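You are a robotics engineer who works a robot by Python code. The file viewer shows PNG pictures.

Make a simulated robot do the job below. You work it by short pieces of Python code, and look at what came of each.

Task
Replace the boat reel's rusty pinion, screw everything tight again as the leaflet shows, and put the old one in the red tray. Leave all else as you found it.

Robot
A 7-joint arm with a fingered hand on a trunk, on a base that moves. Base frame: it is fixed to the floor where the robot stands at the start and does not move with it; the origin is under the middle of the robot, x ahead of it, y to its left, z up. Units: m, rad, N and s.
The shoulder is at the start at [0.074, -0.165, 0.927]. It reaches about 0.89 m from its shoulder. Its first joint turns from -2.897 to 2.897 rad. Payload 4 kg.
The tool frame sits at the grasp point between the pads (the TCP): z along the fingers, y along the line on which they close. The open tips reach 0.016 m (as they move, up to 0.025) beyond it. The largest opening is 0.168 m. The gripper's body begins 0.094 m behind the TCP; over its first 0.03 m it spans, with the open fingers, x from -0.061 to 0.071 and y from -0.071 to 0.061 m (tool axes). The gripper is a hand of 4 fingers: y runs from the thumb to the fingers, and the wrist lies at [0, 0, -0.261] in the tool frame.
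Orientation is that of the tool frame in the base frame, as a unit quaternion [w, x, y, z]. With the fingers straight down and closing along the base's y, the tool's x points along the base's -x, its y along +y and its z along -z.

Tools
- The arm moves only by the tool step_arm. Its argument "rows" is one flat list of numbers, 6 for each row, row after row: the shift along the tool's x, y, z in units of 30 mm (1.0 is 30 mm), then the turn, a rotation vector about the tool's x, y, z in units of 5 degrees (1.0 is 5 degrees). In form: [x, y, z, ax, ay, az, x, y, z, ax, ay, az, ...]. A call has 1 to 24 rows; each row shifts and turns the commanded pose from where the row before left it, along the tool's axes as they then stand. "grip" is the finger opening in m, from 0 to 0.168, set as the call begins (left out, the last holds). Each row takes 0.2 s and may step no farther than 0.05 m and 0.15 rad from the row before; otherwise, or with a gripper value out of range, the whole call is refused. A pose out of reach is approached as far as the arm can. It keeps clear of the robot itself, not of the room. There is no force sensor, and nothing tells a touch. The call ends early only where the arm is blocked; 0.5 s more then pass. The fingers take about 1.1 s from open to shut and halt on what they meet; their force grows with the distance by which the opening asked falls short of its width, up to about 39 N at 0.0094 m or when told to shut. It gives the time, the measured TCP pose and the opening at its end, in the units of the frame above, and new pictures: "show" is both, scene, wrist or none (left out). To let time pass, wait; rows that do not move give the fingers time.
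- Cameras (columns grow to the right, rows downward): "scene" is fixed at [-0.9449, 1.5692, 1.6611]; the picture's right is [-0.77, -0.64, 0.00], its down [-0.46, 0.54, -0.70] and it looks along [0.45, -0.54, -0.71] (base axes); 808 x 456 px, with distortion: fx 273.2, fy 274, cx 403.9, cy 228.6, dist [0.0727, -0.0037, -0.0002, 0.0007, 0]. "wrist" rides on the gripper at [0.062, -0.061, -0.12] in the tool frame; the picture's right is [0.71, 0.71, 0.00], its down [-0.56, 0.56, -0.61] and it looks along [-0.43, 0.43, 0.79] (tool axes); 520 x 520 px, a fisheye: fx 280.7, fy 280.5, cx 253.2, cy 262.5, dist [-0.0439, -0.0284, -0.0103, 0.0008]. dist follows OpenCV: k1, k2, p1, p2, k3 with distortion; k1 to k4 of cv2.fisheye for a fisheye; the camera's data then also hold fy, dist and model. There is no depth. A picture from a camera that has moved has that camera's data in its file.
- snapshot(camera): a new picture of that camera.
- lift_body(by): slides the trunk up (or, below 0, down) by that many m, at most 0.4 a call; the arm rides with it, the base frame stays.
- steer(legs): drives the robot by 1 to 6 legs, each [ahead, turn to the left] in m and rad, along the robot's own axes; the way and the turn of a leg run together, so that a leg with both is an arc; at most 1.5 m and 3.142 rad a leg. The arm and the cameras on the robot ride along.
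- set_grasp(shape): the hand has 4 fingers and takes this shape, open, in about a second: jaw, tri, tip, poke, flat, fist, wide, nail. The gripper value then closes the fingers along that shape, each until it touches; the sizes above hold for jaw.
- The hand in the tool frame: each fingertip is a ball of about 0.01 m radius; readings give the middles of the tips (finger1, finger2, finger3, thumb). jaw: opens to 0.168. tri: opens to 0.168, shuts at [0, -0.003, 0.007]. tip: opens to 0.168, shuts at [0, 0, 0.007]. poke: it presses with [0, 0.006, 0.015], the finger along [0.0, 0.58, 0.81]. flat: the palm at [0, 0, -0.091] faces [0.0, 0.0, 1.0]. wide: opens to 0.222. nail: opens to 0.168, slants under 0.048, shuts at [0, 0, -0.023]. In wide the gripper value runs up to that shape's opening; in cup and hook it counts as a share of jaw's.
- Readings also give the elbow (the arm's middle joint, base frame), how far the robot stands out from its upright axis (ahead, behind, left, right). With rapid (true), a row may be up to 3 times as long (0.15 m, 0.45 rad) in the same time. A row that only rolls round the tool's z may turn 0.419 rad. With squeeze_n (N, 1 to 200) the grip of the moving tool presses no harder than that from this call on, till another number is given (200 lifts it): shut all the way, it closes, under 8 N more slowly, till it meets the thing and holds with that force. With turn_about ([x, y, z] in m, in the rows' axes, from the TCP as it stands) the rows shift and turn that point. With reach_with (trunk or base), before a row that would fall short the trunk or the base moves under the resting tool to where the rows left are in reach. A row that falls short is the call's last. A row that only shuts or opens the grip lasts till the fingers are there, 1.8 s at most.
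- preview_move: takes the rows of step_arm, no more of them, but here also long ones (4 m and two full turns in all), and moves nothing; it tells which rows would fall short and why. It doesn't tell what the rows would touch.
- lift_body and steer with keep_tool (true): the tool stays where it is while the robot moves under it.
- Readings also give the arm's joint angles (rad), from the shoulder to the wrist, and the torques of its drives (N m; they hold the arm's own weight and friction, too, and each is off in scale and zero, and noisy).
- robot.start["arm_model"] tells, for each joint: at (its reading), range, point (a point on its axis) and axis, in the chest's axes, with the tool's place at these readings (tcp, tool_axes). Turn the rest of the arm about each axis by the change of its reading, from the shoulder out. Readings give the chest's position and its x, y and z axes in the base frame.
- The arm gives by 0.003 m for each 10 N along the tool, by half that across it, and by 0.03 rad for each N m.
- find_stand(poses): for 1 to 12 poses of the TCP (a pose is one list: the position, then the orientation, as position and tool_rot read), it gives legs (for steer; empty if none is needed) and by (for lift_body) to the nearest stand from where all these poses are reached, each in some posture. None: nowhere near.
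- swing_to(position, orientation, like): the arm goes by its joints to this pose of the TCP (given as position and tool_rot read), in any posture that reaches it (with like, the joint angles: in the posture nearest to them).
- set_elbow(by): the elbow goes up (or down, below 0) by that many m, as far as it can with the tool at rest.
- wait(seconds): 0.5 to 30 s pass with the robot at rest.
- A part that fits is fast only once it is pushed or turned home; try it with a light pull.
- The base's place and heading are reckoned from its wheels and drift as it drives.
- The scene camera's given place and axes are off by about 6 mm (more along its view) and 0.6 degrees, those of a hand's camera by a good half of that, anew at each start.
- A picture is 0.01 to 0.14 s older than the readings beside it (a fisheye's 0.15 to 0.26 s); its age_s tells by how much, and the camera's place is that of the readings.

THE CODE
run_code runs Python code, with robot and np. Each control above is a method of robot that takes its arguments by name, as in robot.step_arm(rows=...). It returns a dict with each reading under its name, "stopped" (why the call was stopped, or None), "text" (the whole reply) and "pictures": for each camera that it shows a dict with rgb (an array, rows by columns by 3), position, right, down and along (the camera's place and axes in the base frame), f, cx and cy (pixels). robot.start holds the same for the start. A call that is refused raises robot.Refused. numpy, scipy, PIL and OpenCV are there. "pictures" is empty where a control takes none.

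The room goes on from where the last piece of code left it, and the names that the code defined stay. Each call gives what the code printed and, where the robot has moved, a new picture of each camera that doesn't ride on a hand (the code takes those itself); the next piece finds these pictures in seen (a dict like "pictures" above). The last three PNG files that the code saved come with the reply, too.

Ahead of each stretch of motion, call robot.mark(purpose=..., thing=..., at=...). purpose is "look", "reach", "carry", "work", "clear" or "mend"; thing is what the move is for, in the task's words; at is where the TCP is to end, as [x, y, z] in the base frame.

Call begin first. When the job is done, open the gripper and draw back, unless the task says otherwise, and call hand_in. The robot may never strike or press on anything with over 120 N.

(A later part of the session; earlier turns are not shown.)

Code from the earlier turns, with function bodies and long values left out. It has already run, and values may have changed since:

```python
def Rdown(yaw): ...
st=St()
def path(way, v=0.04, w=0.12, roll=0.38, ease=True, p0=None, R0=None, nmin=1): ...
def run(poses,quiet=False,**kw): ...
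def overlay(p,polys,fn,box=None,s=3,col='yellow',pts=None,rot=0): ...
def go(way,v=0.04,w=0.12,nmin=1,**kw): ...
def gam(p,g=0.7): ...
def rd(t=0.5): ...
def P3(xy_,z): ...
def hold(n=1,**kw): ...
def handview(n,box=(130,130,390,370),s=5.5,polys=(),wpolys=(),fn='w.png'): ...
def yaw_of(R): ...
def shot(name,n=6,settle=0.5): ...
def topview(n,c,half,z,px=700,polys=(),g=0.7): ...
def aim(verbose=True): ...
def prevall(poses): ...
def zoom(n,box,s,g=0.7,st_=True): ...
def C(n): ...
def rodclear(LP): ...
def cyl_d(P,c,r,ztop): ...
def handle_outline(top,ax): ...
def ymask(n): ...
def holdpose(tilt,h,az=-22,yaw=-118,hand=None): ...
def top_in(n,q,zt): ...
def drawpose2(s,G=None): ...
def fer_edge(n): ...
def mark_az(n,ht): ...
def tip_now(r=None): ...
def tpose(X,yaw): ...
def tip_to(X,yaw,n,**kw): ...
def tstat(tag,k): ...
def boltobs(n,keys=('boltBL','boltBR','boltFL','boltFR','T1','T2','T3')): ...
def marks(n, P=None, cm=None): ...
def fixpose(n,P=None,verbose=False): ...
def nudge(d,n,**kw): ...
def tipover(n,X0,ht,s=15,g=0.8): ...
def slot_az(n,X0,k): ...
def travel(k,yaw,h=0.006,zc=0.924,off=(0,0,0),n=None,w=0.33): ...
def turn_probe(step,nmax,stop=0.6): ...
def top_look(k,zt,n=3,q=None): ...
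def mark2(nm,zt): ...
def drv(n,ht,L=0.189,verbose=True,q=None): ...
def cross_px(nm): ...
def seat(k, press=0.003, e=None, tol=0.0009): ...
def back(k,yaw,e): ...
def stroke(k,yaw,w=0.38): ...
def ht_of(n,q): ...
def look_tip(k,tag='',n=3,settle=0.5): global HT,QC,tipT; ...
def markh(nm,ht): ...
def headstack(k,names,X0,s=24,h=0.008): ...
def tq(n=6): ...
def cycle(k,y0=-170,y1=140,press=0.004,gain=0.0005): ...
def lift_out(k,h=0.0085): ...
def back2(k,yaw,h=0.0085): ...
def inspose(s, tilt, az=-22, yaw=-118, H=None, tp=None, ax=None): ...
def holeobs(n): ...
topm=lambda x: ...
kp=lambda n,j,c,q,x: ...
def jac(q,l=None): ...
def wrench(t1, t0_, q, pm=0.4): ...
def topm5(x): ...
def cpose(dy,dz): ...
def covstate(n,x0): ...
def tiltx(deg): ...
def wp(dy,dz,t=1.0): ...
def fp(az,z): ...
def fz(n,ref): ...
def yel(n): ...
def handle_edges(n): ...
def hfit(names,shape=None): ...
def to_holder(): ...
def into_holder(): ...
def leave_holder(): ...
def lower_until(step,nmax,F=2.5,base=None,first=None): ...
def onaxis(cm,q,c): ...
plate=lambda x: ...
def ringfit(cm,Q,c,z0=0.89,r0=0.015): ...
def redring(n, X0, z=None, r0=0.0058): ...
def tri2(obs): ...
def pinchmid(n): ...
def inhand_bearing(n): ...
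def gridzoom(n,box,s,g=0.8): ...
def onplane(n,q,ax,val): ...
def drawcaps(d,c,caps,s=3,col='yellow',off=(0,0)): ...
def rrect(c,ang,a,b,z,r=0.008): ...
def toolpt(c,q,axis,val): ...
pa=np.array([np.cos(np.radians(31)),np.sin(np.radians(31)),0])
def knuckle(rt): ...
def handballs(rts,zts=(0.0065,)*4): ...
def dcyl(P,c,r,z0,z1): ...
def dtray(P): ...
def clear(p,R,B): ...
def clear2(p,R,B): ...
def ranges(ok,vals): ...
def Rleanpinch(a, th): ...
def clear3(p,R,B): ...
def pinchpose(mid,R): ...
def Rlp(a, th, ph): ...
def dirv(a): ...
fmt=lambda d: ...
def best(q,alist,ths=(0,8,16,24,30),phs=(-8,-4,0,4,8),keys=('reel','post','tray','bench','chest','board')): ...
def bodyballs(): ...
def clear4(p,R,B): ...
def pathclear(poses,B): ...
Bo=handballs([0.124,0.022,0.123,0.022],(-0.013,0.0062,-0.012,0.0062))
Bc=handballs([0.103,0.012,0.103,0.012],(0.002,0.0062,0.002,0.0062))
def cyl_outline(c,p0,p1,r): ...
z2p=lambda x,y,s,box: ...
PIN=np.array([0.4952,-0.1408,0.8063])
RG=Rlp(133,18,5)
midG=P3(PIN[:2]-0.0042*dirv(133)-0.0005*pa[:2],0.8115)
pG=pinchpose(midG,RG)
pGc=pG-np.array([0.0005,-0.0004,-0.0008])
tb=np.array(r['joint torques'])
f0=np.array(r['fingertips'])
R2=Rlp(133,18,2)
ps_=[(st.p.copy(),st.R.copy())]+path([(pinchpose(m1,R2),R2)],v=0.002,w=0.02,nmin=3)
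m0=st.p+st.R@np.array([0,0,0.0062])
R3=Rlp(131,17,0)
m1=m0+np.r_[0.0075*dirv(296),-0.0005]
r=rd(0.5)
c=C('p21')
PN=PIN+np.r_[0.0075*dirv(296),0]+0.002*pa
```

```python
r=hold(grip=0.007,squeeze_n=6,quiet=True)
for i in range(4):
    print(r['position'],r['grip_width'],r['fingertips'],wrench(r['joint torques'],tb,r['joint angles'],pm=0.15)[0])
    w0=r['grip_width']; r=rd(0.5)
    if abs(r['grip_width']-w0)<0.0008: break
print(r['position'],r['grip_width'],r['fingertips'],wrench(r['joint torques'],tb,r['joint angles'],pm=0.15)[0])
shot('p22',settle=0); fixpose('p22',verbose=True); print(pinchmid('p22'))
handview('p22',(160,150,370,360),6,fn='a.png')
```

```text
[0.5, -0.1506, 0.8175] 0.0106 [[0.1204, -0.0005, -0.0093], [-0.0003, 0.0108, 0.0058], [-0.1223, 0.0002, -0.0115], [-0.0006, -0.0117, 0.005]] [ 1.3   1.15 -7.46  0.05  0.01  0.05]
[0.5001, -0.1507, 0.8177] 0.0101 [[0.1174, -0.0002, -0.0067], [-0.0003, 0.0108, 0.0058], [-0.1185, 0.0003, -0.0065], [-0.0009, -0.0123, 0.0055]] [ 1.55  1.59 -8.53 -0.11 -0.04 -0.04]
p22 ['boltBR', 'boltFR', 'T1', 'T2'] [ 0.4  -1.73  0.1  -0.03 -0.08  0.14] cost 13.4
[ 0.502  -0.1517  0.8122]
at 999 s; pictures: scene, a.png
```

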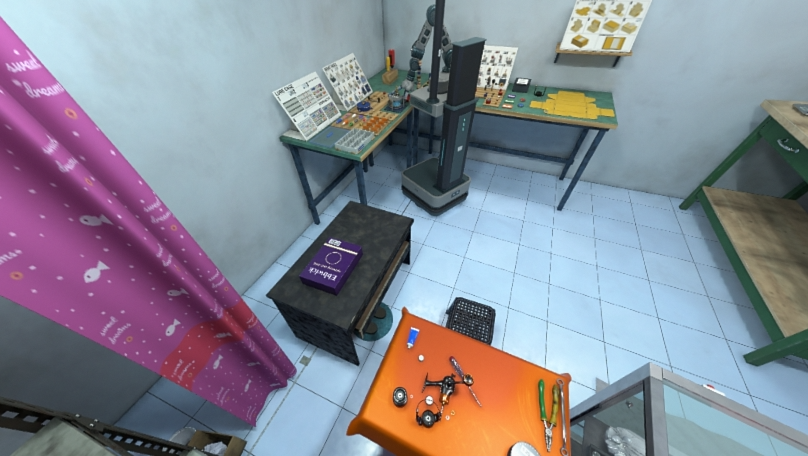

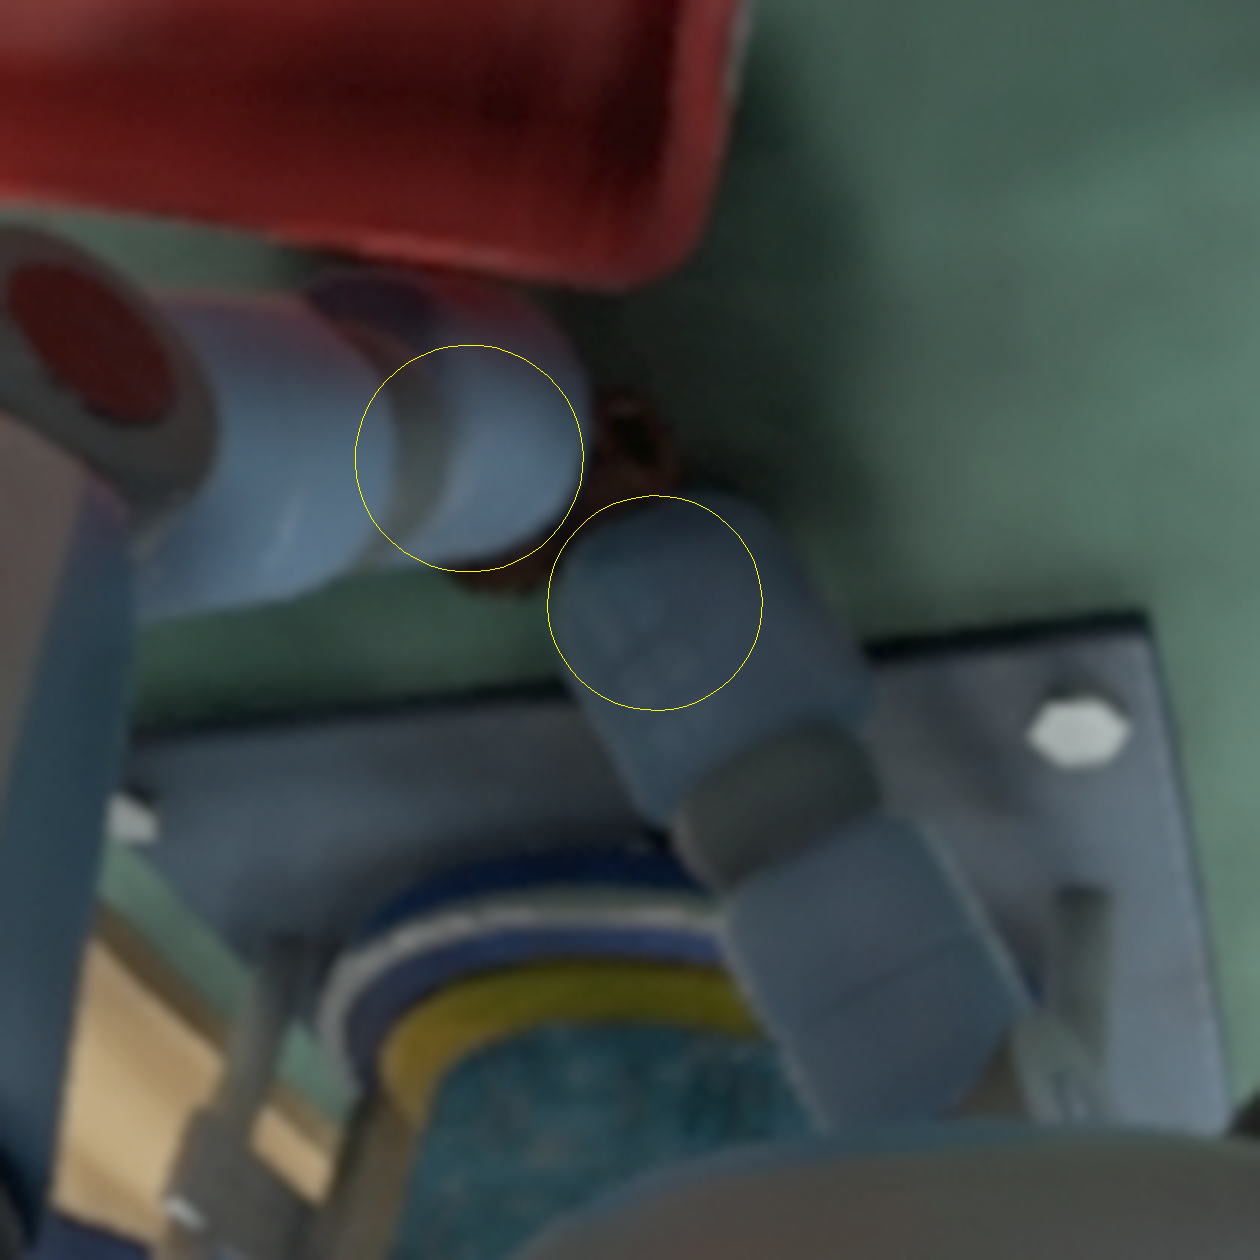

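```python
TRAYC=np.array([0.5225,-0.2365])
overlay(gam(C('p22')),[rrect(TRAYC,-9,0.0435,0.0455,0.82)],'a.png',(60,0,360,220),5)
Bh=handballs([0.112,0.0115,0.112,0.0115],(-0.003,0.0058,-0.003,0.0058))
aim(False); m0=st.p+st.R@np.array([0,0,0.0062]); print(m0)
def W(m,a,th,ph=0): R=Rlp(a,th,ph); return (pinchpose(m,R),R)
wayT=[W(m0+[0,0,0.012],131,17),W(m0+[0.001,-0.004,0.034],130,14),W((0.524,-0.218,0.845),123,2),W((0.526,-0.221,0.8185),123,0)]
ps_=path(wayT,v=0.004,w=0.02); print(pathclear(ps_,Bh)); print(pathclear(ps_[-5:],Bh))
e_=W(P3(np.array([0.526,-0.221])+0.037*dirv(81),0.8185),136,0); print(pathclear(path([e_],v=0.004,w=0.02,p0=wayT[-1][0],R0=wayT[-1][1]),Bh))
```

```text
[ 0.4999 -0.1504  0.8101]
{'reel': 16.8, 'post': 12.9, 'plate': 8.4, 'tray': 4.9, 'bench': 10.3, 'chest': 68.1, 'board': 8.5, 'rod': 22.2, 'body': 21.8, 'newpin': 45.5}
{'reel': 66.1, 'post': 81.3, 'plate': 65.4, 'tray': 4.9, 'bench': 17.5, 'chest': 92.7, 'board': 8.5, 'rod': 22.2, 'body': 67.0, 'newpin': 45.5}
{'reel': 37.4, 'post': 53.6, 'plate': 22.9, 'tray': -11.3, 'bench': 17.5, 'chest': 94.7, 'board': 8.5, 'rod': 23.0, 'body': 35.0, 'newpin': 47.5}
at 999 s; pictures: scene, a.png
```

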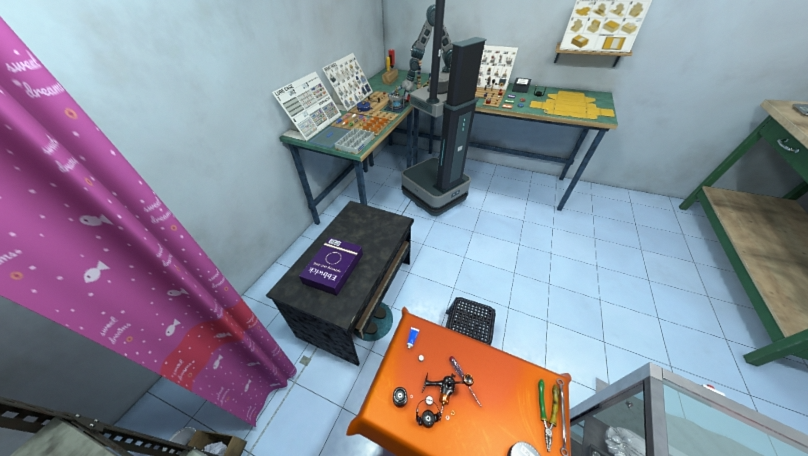

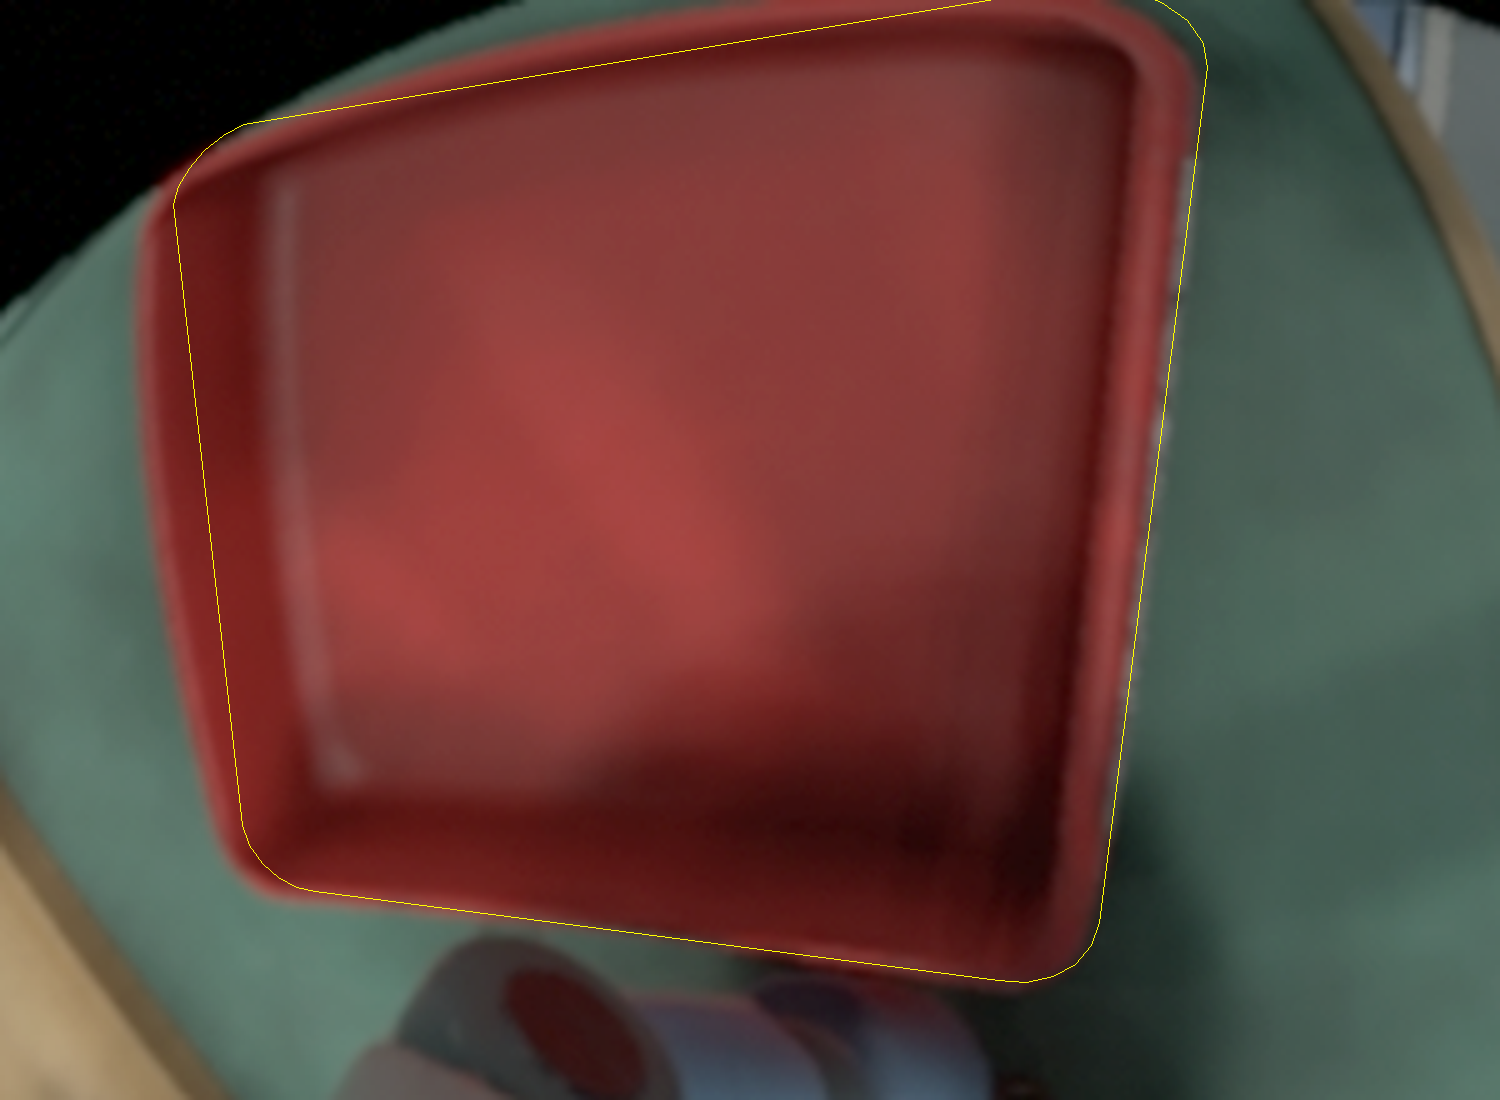

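```python
robot.mark(purpose='carry',thing='rusty pinion into the red tray',at=[float(x) for x in wayT[-1][0]])
r=go(wayT[:1],v=0.005,w=0.05,ease=False); print(r['fingertips'])
if r['grip_width']>0.0075:
    r=go(wayT[1:],v=0.015,w=0.08); print(r['fingertips'])
shot('p23'); print(st.last['grip_width']); fixpose('p23',verbose=True); print(pinchmid('p23'))
handview('p23',(110,100,410,400),4.5,fn='a.png')
```

```text
t 1000.5 pos [0.4985, -0.1514, 0.828] err mm [-0.   0.2 -0. ] rot err deg [-0.5  -0.1  -0.39] grip 0.0074 stopped None
[[0.1226, -0.0001, -0.0124], [-0.0005, 0.0119, 0.0058], [-0.1215, -0.0001, -0.0107], [0.0, -0.013, 0.007]]
0.0069
p23 ['boltBR', 'boltFR', 'T1', 'T2'] [ 1.22 -1.71 -0.29 -0.04 -0.12  0.21] cost 10.7
[ 0.5011 -0.1517  0.8211]
at 1001 s; pictures: scene, a.png
```

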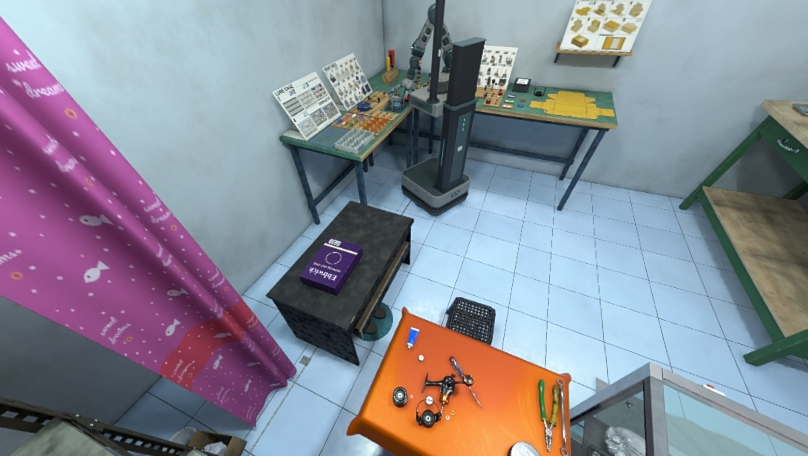

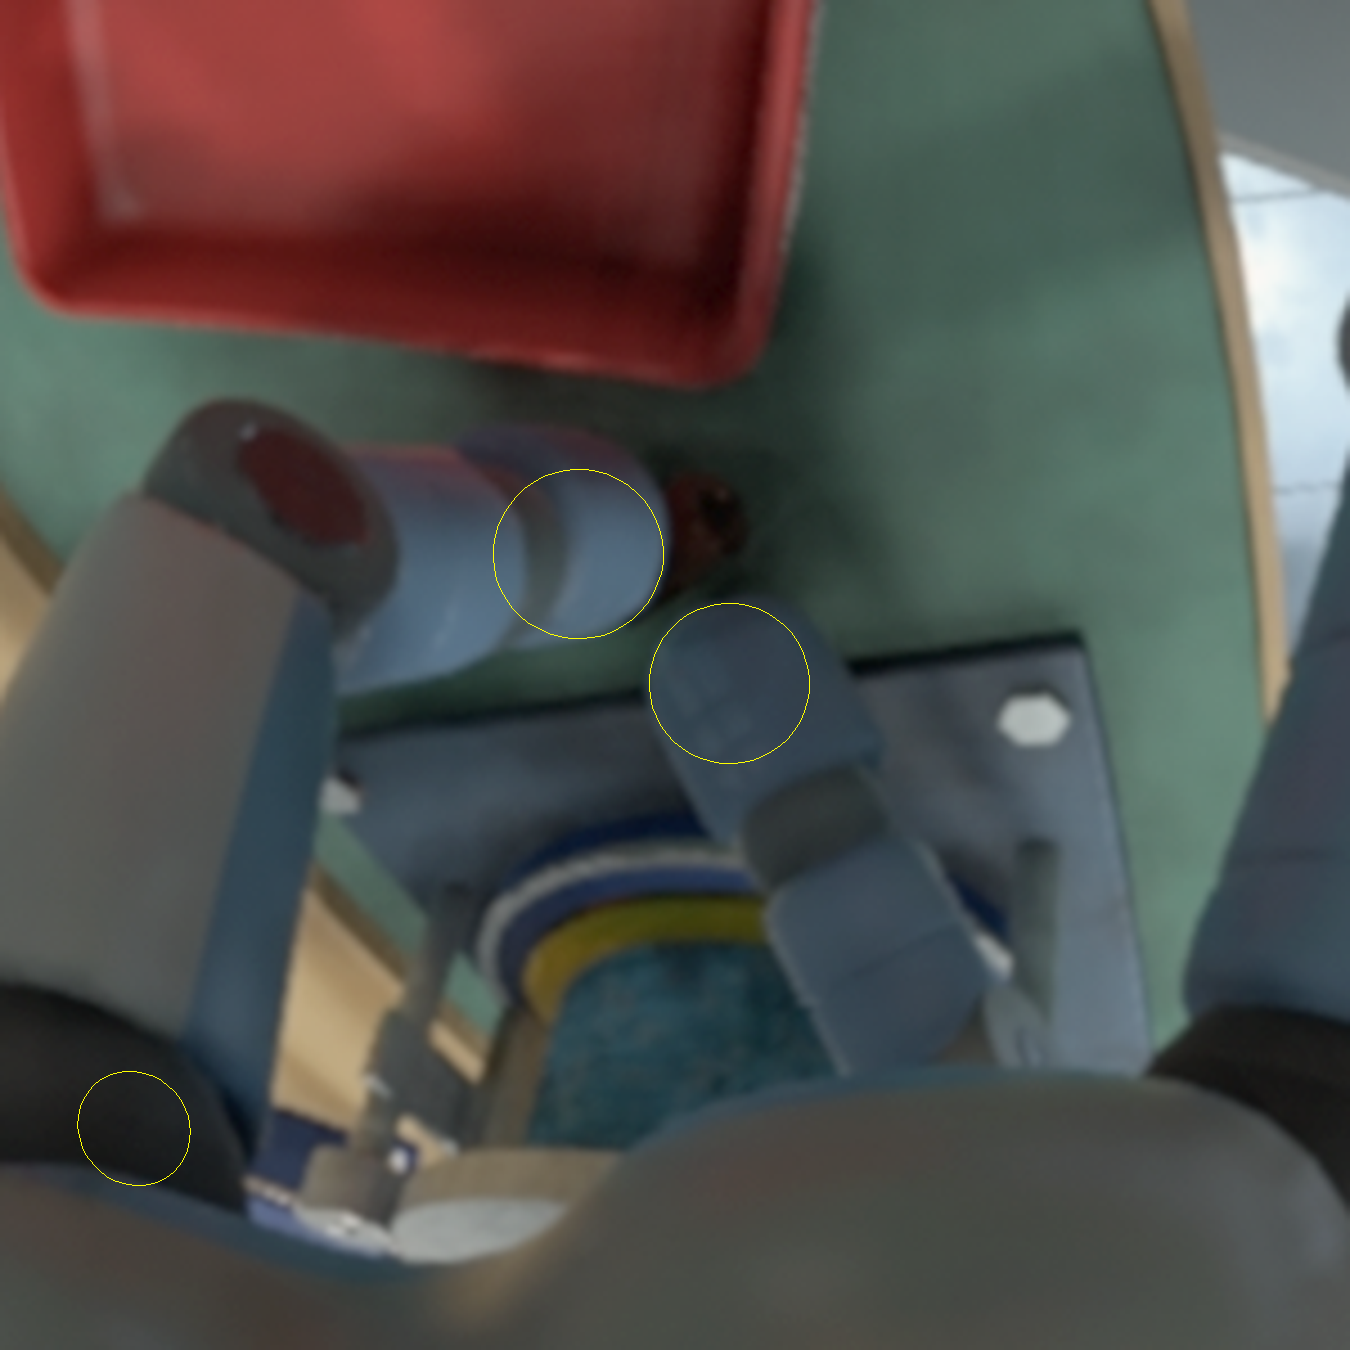

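```python
PN=np.array([0.502,-0.152,0.8063]); Bj=handballs([0.0245]*4)
for a in (121,126,131,136): print(a,fmt(clear4(pinchpose(P3(PN,0.8105),Rdown(a-90)),Rdown(a-90),Bj)))
robot.mark(purpose='mend',thing='rusty pinion that fell on the bench, to be taken by its ends',at=[0.502,-0.152,0.817])
aim(False); way=[(st.p+[0.001,-0.004,0.03],Rlp(131,13,0)),(np.array([0.508,-0.166,0.905]),Rdown(39))]
print(pathclear(path(way,v=0.004,w=0.02),handballs([0.123,0.0125,0.123,0.0125],(-0.012,0.006,-0.012,0.006))), fmt(clear4(*way[-1],handballs([0.094]*4))))
r=go(way,v=0.022,w=0.1); st.yaw=39
r=robot.set_grasp(shape='jaw'); st.last=r; print(r['grip_width'],r['fingertips'])
shot('p24'); fixpose('p24',verbose=True)
topview('p24',(0.503,-0.155),0.05,0.8063,px=1100,g=0.6).save('a.png')
```

```text
121 {'reel': -9.1, 'post': 6.1, 'plate': -2.4, 'tray': -1.1, 'bench': -0.0, 'chest': 92.7, 'board': 55.9, 'rod': 96.9, 'body': 2.4, 'newpin': 114.3}
126 {'reel': -4.8, 'post': 3.7, 'plate': -1.9, 'tray': 0.8, 'bench': -0.0, 'chest': 94.4, 'board': 56.9, 'rod': 92.8, 'body': 1.7, 'newpin': 110.1}
131 {'reel': -0.2, 'post': 2.5, 'plate': -1.3, 'tray': 2.6, 'bench': -0.0, 'chest': 91.0, 'board': 58.3, 'rod': 89.6, 'body': 1.1, 'newpin': 106.3}
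136 {'reel': 4.7, 'post': 2.9, 'plate': -0.5, 'tray': 3.7, 'bench': -0.0, 'chest': 87.9, 'board': 59.9, 'rod': 87.5, 'body': 0.7, 'newpin': 103.0}
{'reel': 16.4, 'post': 12.2, 'plate': 15.1, 'tray': 14.0, 'bench': 25.4, 'chest': 60.4, 'board': 57.8, 'rod': 75.6, 'body': 25.5, 'newpin': 127.6} {'reel': 11.2, 'post': 9.3, 'plate': 83.3, 'tray': 68.3, 'bench': 88.3, 'chest': 76.7, 'board': 80.8, 'rod': 75.6, 'body': 50.9, 'newpin': 104.6}
t 1002.4 pos [0.508, -0.1638, 0.9047] err mm [ 0.   2.2 -0.3] rot err deg [ 0.   -0.   -0.36] grip 0.0069 stopped None
0.1673 [[0.0949, 0.0, 0.0057], [-0.0002, 0.0839, 0.01], [-0.0945, -0.0002, 0.006], [0.0001, -0.089, 0.0084]]
p24 ['boltBR', 'boltFR'] [-0.42 -1.74 -0.48 -0.01 -0.02  0.05] cost 1.6
at 1004 s; pictures: scene, a.png
```

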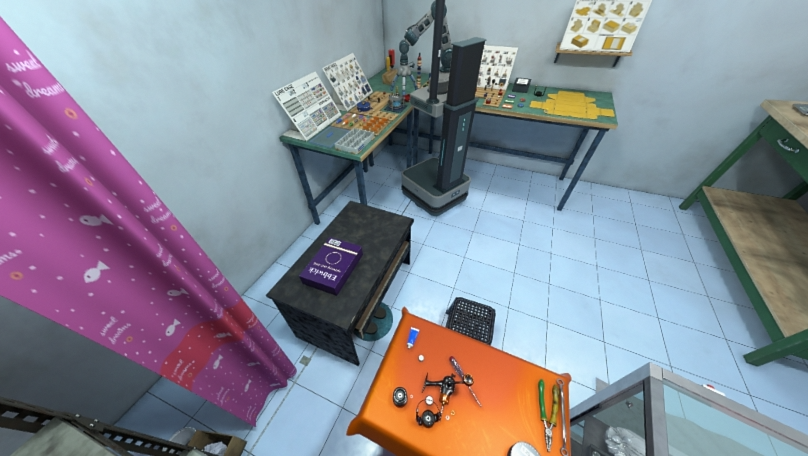

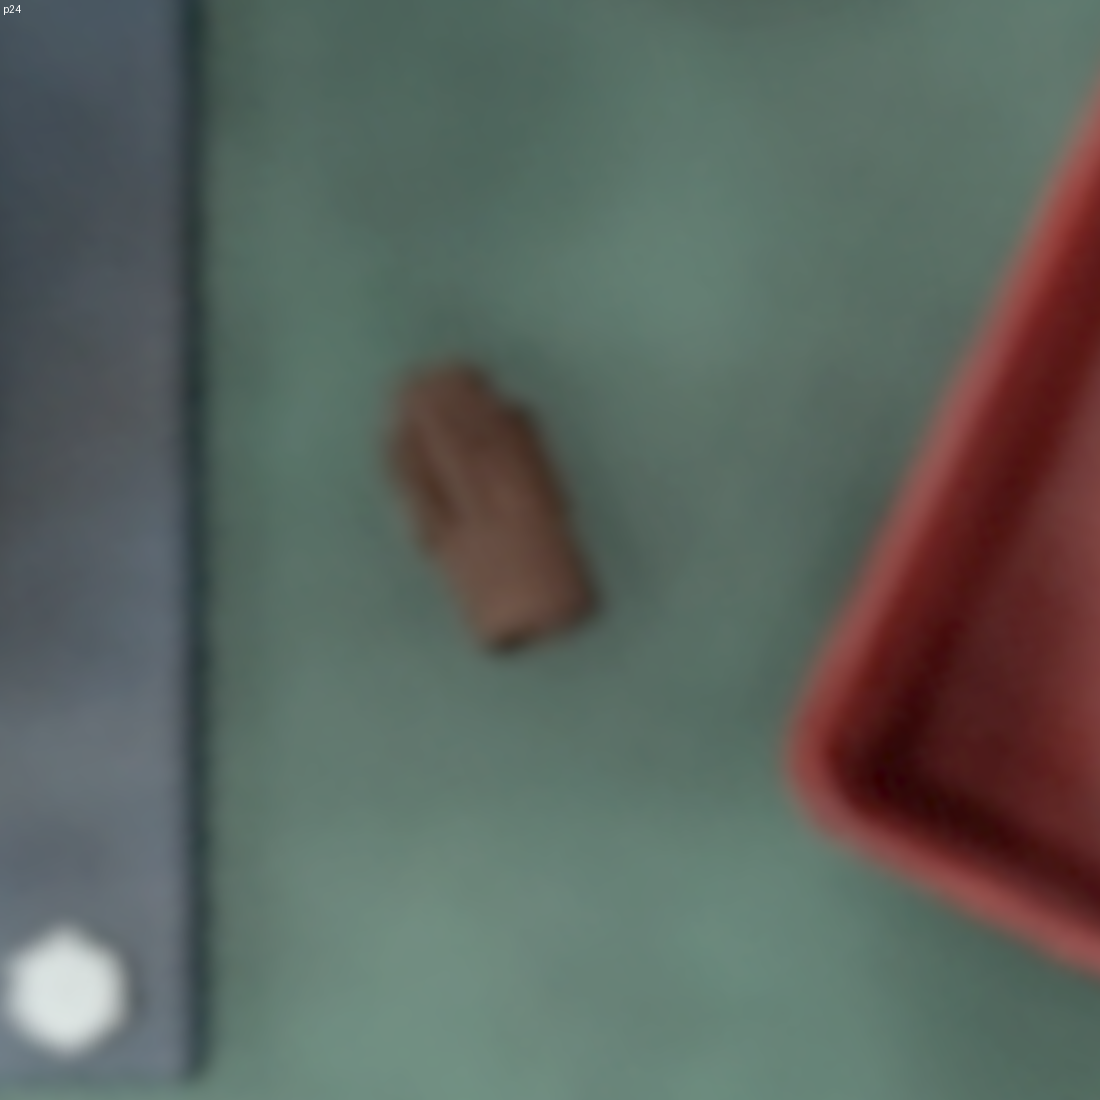

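```python
PN=np.array([0.5056,-0.1481,0.8063]); TRAYC=np.array([0.5235,-0.236])
def knuckle(rt,zt=0.0065):
    b=np.array([0.04,-0.105]); d=np.array([rt,zt])-b; L=np.linalg.norm(d); a=np.arccos(min(1,(0.0656**2+L*L-0.06**2)/(2*0.0656*L))); th=np.arctan2(d[0],d[1])+a
    return b+0.0656*np.array([np.sin(th),np.cos(th)])
print([np.round(knuckle(r_),4) for r_ in(0.009,0.022,0.025,0.036,0.072)])
Bj=handballs([0.025]*4)
def JW(c,z,yaw): return (pinchpose(P3(c,z),Rdown(yaw)),Rdown(yaw))
cA=PN[:2]+0.025*dirv(40)-0.025*dirv(48); cB=PN[:2]+0.009*dirv(220)
print(cA,fmt(clear4(*JW(cA,0.812,48),Bj))); print(cB,fmt(clear4(*JW(cB,0.812,40),Bj)))
wayJ=[JW(cA+[0.0,-0.010],0.856,47),JW(cA+[0,-0.002],0.826,48),JW(cA,0.8135,48)]
print(pathclear(path(wayJ,v=0.003,w=0.02),Bj)); print(pathclear(path([JW(cB,0.8125,40)],v=0.002,w=0.02,p0=wayJ[-1][0],R0=wayJ[-1][1]),Bj))
```

```text
[array([ 0.0472, -0.0398]), array([ 0.0576, -0.0418]), array([ 0.0597, -0.0424]), array([ 0.0667, -0.0451]), array([ 0.08 , -0.053])]
[ 0.508  -0.1506] {'reel': 2.7, 'post': 4.9, 'plate': 0.7, 'tray': 1.0, 'bench': 1.5, 'chest': 92.1, 'board': 56.1, 'rod': 87.1, 'body': -0.1, 'newpin': 96.1}
[ 0.4987 -0.1539] {'reel': 1.9, 'post': 1.0, 'plate': -0.2, 'tray': -0.4, 'bench': 1.5, 'chest': 88.4, 'board': 61.6, 'rod': 89.4, 'body': 2.8, 'newpin': 110.2}
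{'reel': 2.7, 'post': 4.7, 'plate': 1.7, 'tray': 1.5, 'bench': 3.0, 'chest': 92.1, 'board': 56.9, 'rod': 75.7, 'body': -0.1, 'newpin': 96.5}
{'reel': 1.9, 'post': 0.9, 'plate': 0.1, 'tray': -0.2, 'bench': 2.0, 'chest': 88.4, 'board': 57.2, 'rod': 87.1, 'body': 0.0, 'newpin': 97.3}
at 1004 s; pictures: none, as the robot has not moved
```

```python
print(C('p24')['tcp']-st.p)
off=np.array([0.0003,-0.0005,-0.0005])
aim(False); ps_=path([(p_-off,R_) for p_,R_ in wayJ[:2]],v=0.012,w=0.05); prevall(ps_)
# the fingers close first, while the hand only begins to sink
ps_=[(st.p+[0,0,-0.001*k],st.R) for k in (1,2,3,4)]; ps_+=path([(p_-off,R_) for p_,R_ in wayJ[:2]],v=0.012,w=0.05,p0=ps_[-1][0],R0=st.R)
r=run(ps_,grip=0.032,squeeze_n=12); st.yaw=48
shot('p25'); print(st.last['fingertips'],st.last['grip_width']); fixpose('p25',verbose=True); c=C('p25'); print(c['tcp']-st.p,yaw_of(c['Rt']))
pa=np.r_[dirv(40),0]
handview('p25',(160,150,370,360),6,wpolys=cyl_outline(c,PN-pa*0.0125,PN-0.001*pa,0.0057)+cyl_outline(c,PN-0.001*pa,PN+pa*0.009,0.0066)+cyl_outline(c,PN+0.009*pa,PN+pa*0.0125,0.0045),fn='a.png')
```

```text
[-0.0012  0.0006 -0.0014]
t 1006.7 pos [0.5066, -0.1517, 0.8324] err mm [-1.1  0.4 -0.3] rot err deg [-0.1  -0.05 -0.71] grip 0.0316 stopped None
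[[0.0251, -0.0001, 0.006], [0.0001, 0.0252, 0.0066], [-0.0258, 0.0008, 0.0058], [-0.0002, -0.0246, 0.0066]] 0.0319
p25 ['boltBR', 'boltFR', 'T1', 'T2', 'T3'] [ 1.09 -1.75 -0.57 -0.03 -0.17  0.1 ] cost 7.5
[ 0.0001 -0.001  -0.0012] 47.40128697824501
at 1007 s; pictures: scene, a.png
```

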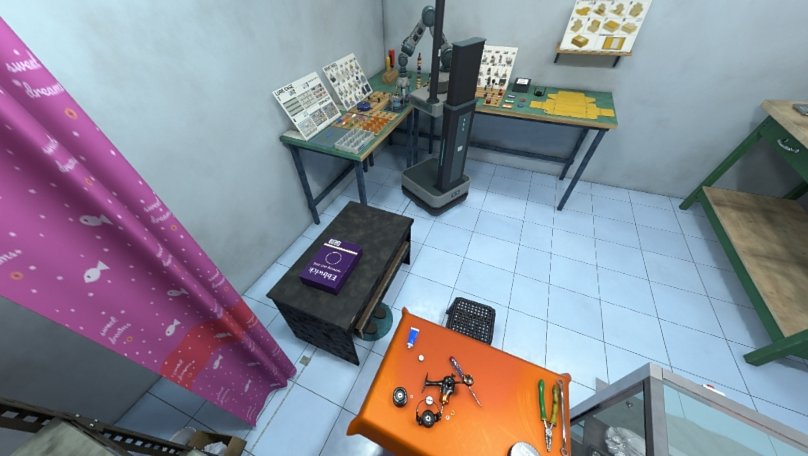

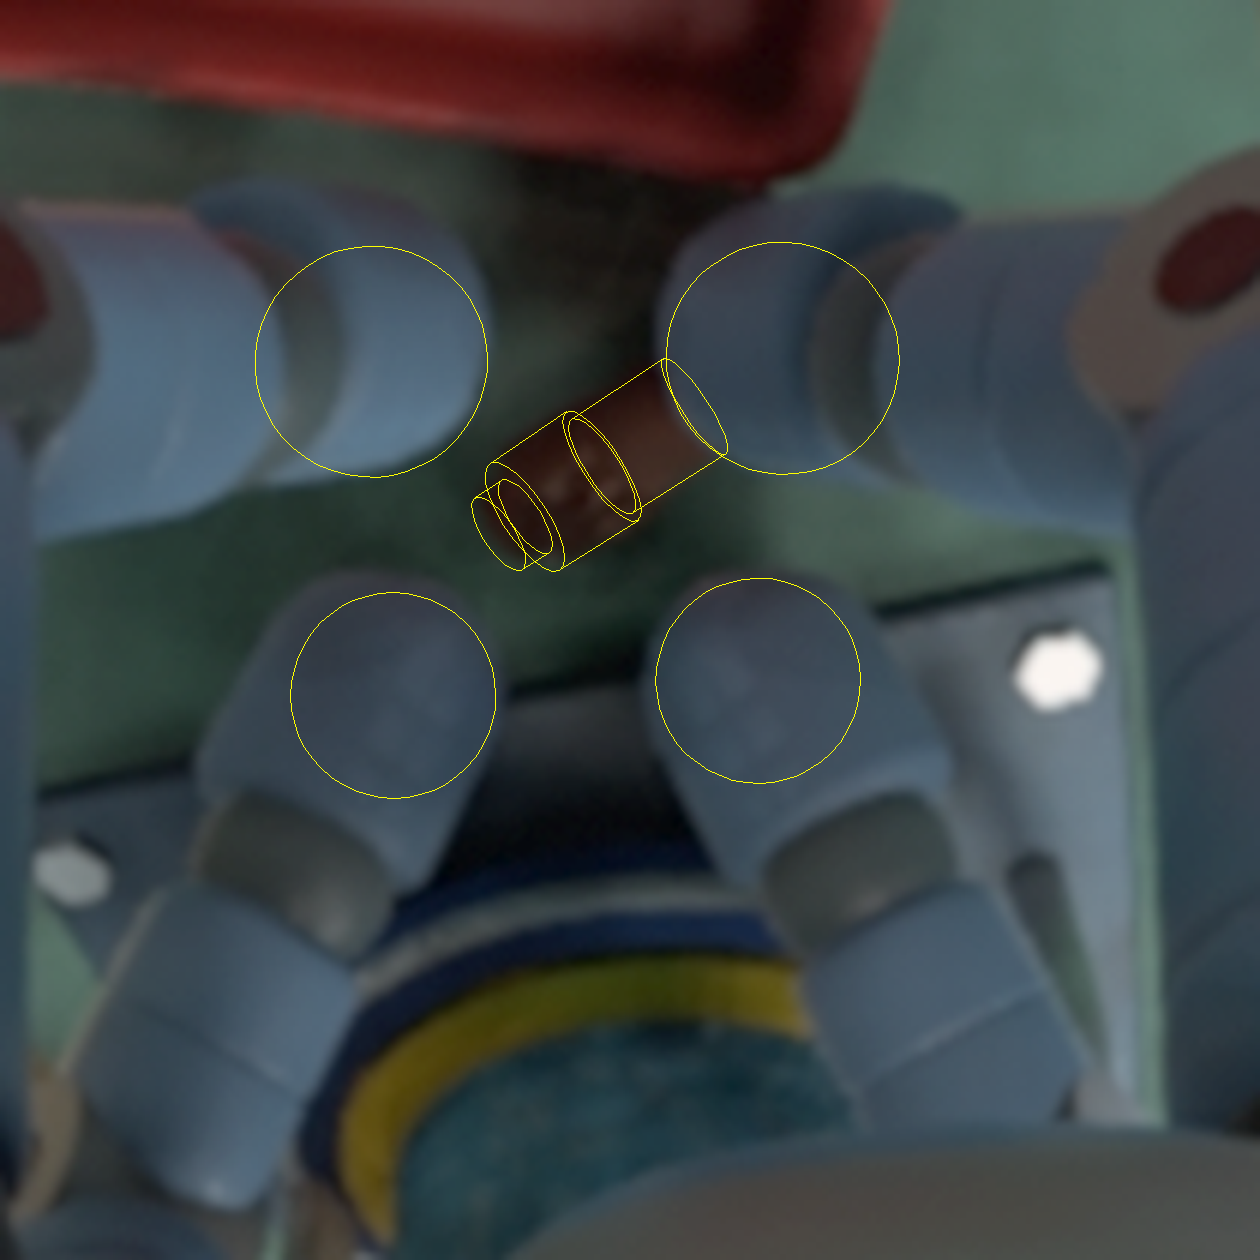

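```python
off=np.array([0.0002,-0.0008,-0.0010]); tb=np.array(st.last['joint torques']); f0=np.array(st.last['fingertips'])
aim(False); r=go([(wayJ[2][0]-off,wayJ[2][1])],v=0.004,w=0.05); w_=wrench(r['joint torques'],tb,r['joint angles'],pm=0.15)[0]; print(w_,np.round((np.array(r['fingertips'])-f0)*1000,1).tolist())
if np.linalg.norm(w_[:3])<6:
    p_,R_=JW(cB+[0.0005,0],0.8125,40.5); r=go([(p_-off,R_)],v=0.003,w=0.04); st.yaw=40.5; print(wrench(r['joint torques'],tb,r['joint angles'],pm=0.15)[0],np.round((np.array(r['fingertips'])-f0)*1000,1).tolist())
shot('p26'); fixpose('p26',verbose=True); c=C('p26'); print(c['tcp']-st.p,yaw_of(c['Rt']),pinchmid('p26'))
def pinmodel(c,P,a): return cyl_outline(c,P-a*0.0125,P-0.001*a,0.0057)+cyl_outline(c,P-0.001*a,P+a*0.009,0.0066)+cyl_outline(c,P+0.009*a,P+a*0.0125,0.0045)
handview('p26',(180,170,340,330),8,wpolys=pinmodel(c,PN-0.006*pa,pa),fn='a.png'); zoom('p26',(180,170,340,330),8,g=0.55).save('b.png')
```

```text
t 1008.4 pos [0.5071, -0.1507, 0.8206] err mm [-0.7 -0.9 -0.1] rot err deg [-0.26  0.01 -0.71] grip 0.032 stopped None
[-0.16  0.   -0.87  0.02 -0.07 -0.05] [[0.0, 0.0, 0.0], [0.0, 0.0, 0.0], [0.0, 0.0, 0.0], [0.0, 0.0, 0.0]]
t 1009.7 pos [0.4985, -0.1543, 0.8193] err mm [-0.5 -1.2 -0.4] rot err deg [-0.15  0.07 -0.26] grip 0.032 stopped None
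[-0.34 -0.72 -1.71  0.15 -0.1  -0.06] [[0.0, 0.0, 0.0], [0.0, 0.0, 0.0], [0.0, 0.0, 0.0], [0.0, 0.0, 0.0]]
p26 ['boltBR', 'boltFR', 'T1', 'T2'] [ 1.   -0.25 -0.42 -0.02 -0.2   0.09] cost 6.2
[ 0.0002 -0.0018 -0.0009] 40.327587179108285 [ 0.499  -0.1547  0.8122]
at 1010 s; pictures: scene, a.png, b.png
```

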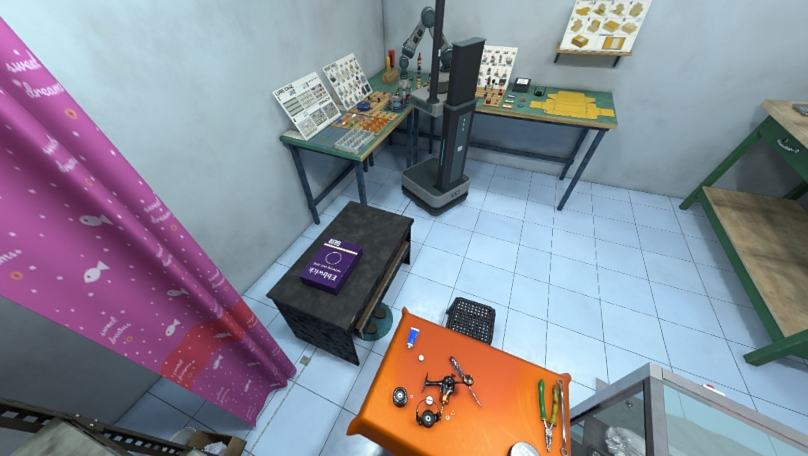

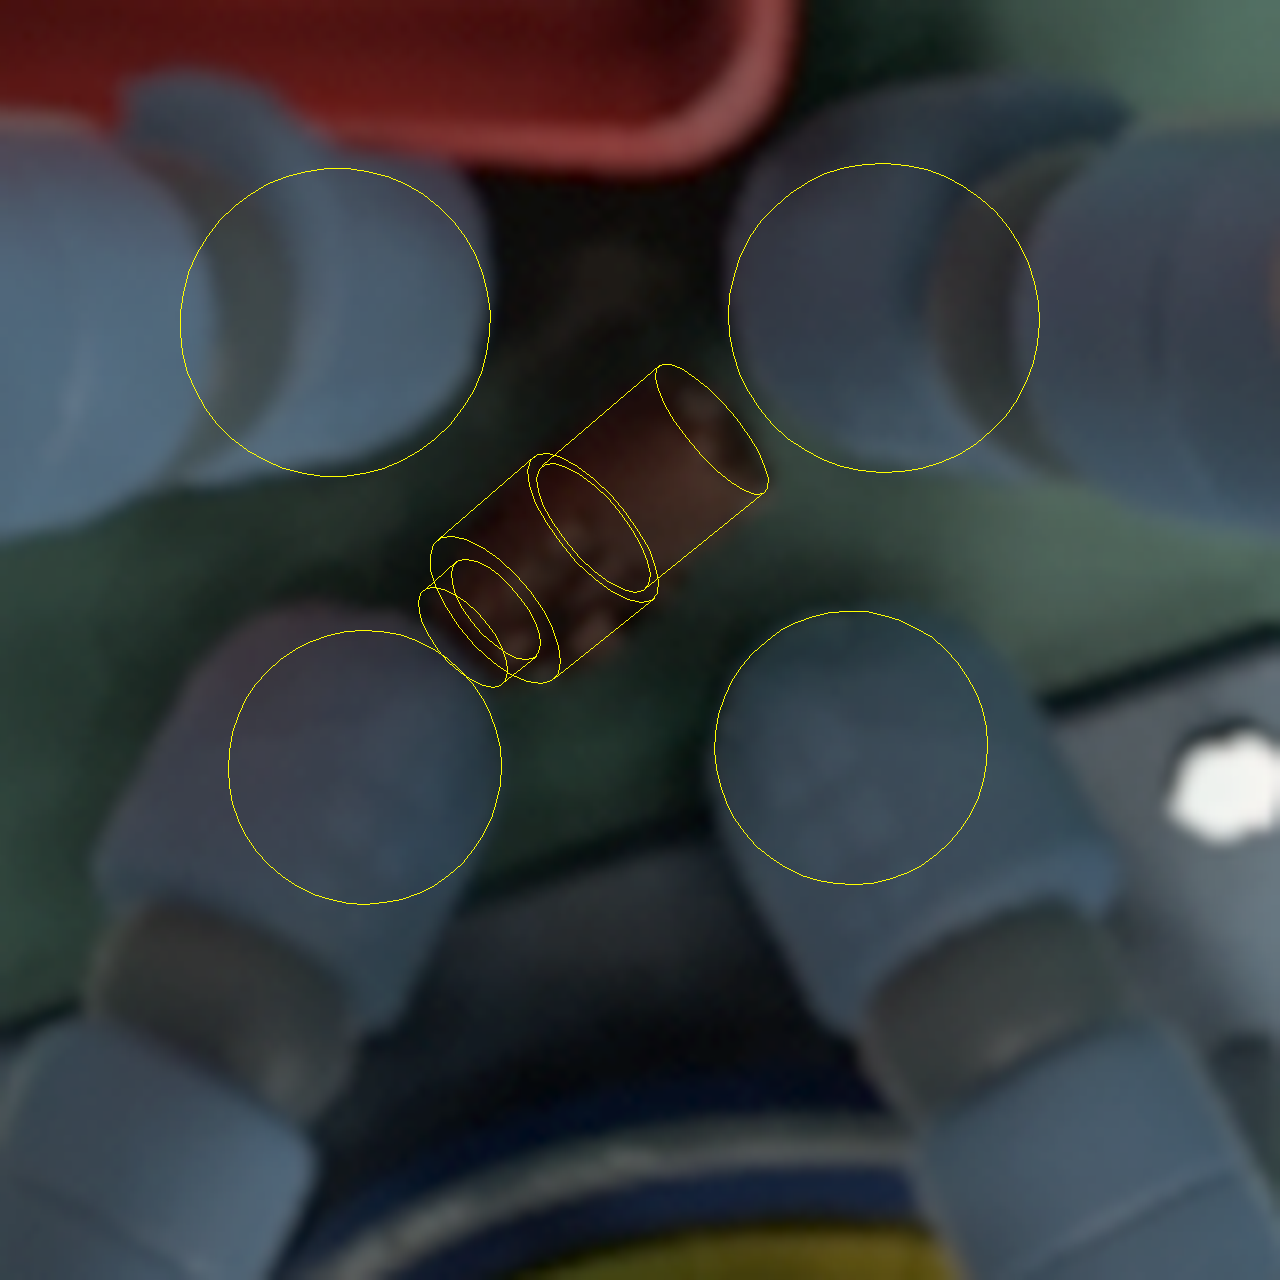

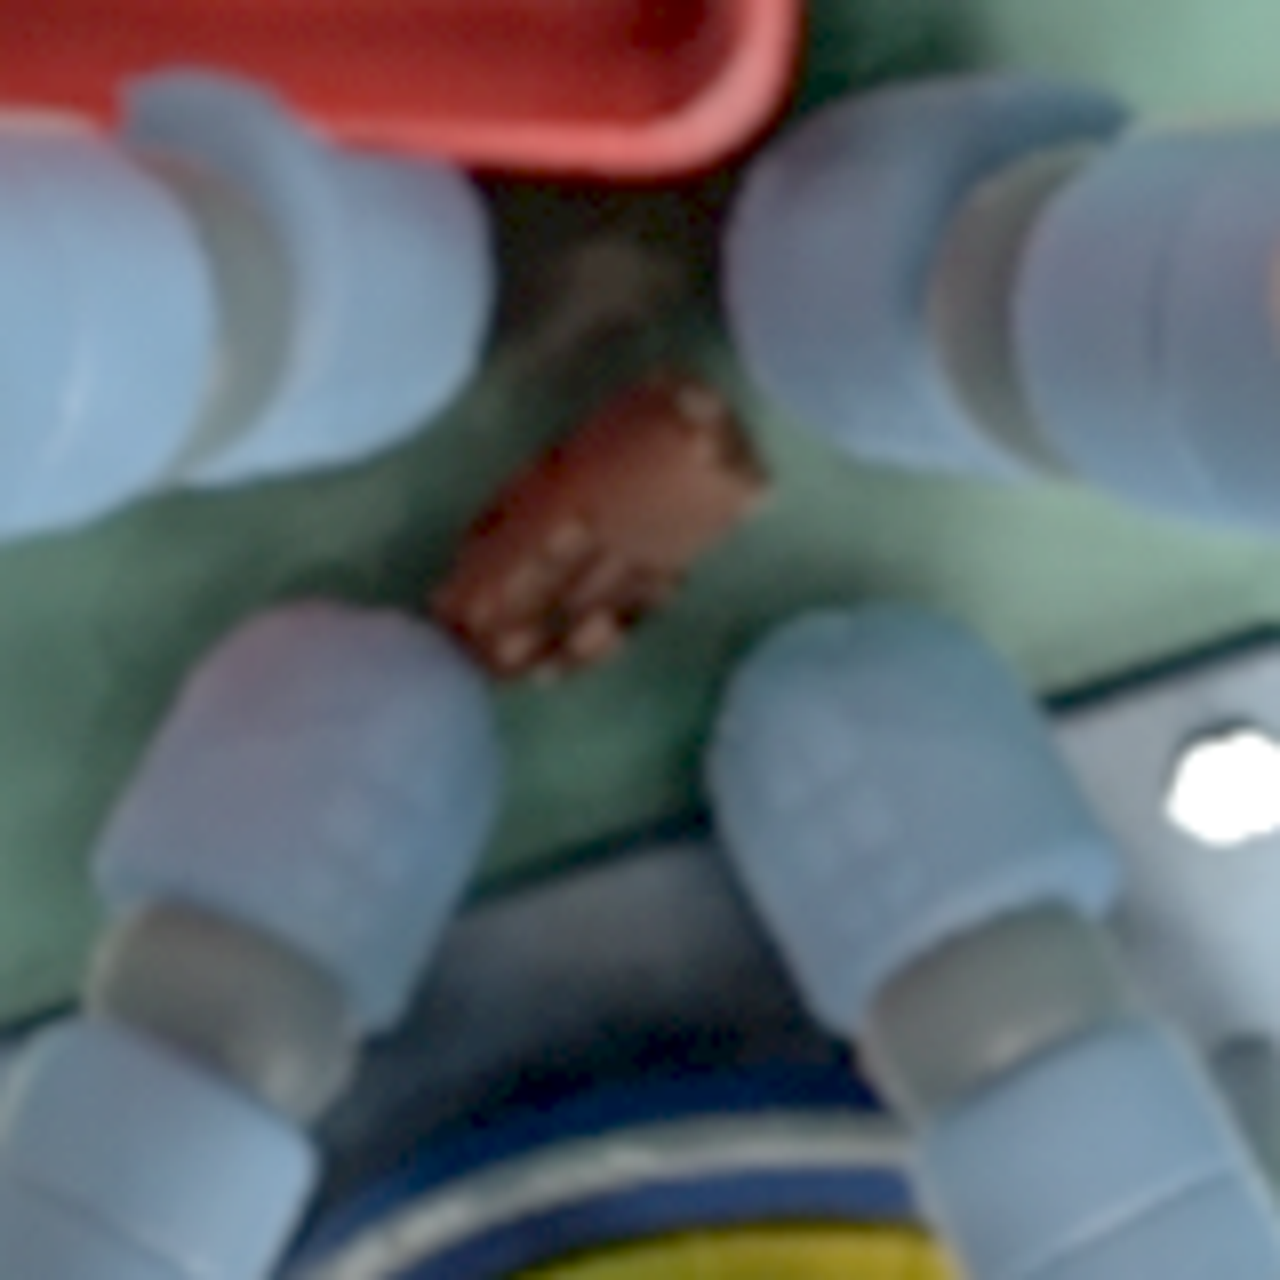

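```python
tb=np.array(st.last['joint torques'])
r=nudge(np.r_[0.0016*dirv(130)+0.0006*dirv(40),-0.0012],2); w_=wrench(r['joint torques'],tb,r['joint angles'],pm=0.15)[0]; print(r['position'],w_)
for i in range(3):
    if w_[2]<-2: break
    r=nudge([0,0,-0.0009],1); w_=wrench(r['joint torques'],tb,r['joint angles'],pm=0.15)[0]; print(r['position'],w_)
r=run([(st.p.copy(),st.R.copy())]+[(st.p+np.r_[0.0006*k*dirv(40),0],st.R) for k in(1,2)],grip=0.018,squeeze_n=3.5,quiet=True)
for i in range(4):
    print(r['position'],r['grip_width'],r['fingertips'],wrench(r['joint torques'],tb,r['joint angles'],pm=0.15)[0])
    f1=np.array(r['fingertips']); r=rd(0.5)
    if np.abs(np.array(r['fingertips'])-f1).max()<0.0006: break
print(r['position'],r['grip_width'],r['fingertips'],wrench(r['joint torques'],tb,r['joint angles'],pm=0.15)[0])
shot('p27',settle=0); fixpose('p27',verbose=True); print(pinchmid('p27'))
handview('p27',(180,170,340,330),8,fn='a.png')
```

```text
[0.4974, -0.1514, 0.8192] [-0.61  0.75  0.4   0.05 -0.01 -0.03]
[0.4973, -0.1515, 0.819] [-0.11  1.03 -3.55  0.06 -0.01 -0.  ]
[0.4992, -0.1503, 0.8187] 0.0178 [[0.0204, 0.0007, 0.0081], [0.001, 0.0182, 0.0067], [-0.0198, 0.0003, 0.0068], [-0.0001, -0.0191, 0.0054]] [ 1.27  1.59 -5.53 -0.12  0.06 -0.03]
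[0.4995, -0.15, 0.8188] 0.0179 [[0.0209, -0.0005, 0.008], [0.001, 0.0182, 0.0067], [-0.0207, 0.0002, 0.0084], [-0.0001, -0.0191, 0.0054]] [ 1.05  0.99 -7.77  0.02  0.03 -0.04]
[0.4995, -0.15, 0.8184] 0.0184 [[0.02, 0.0, 0.0067], [0.001, 0.0182, 0.0067], [-0.0202, -0.0006, 0.0066], [-0.0001, -0.0191, 0.0054]] [ 1.    1.02 -5.54  0.    0.    0.01]
[0.4996, -0.1499, 0.8184] 0.0184 [[0.02, 0.0, 0.0067], [0.001, 0.0182, 0.0067], [-0.0202, -0.0006, 0.0066], [-0.0001, -0.0191, 0.0054]] [ 0.37  0.68 -4.37  0.07 -0.09  0.01]
p27 ['boltFR', 'T1', 'T2'] [ 0.64 -1.53 -0.25 -0.01 -0.12  0.19] cost 4.5
[ 0.4995 -0.1526  0.8121]
at 1015 s; pictures: scene, a.png
```

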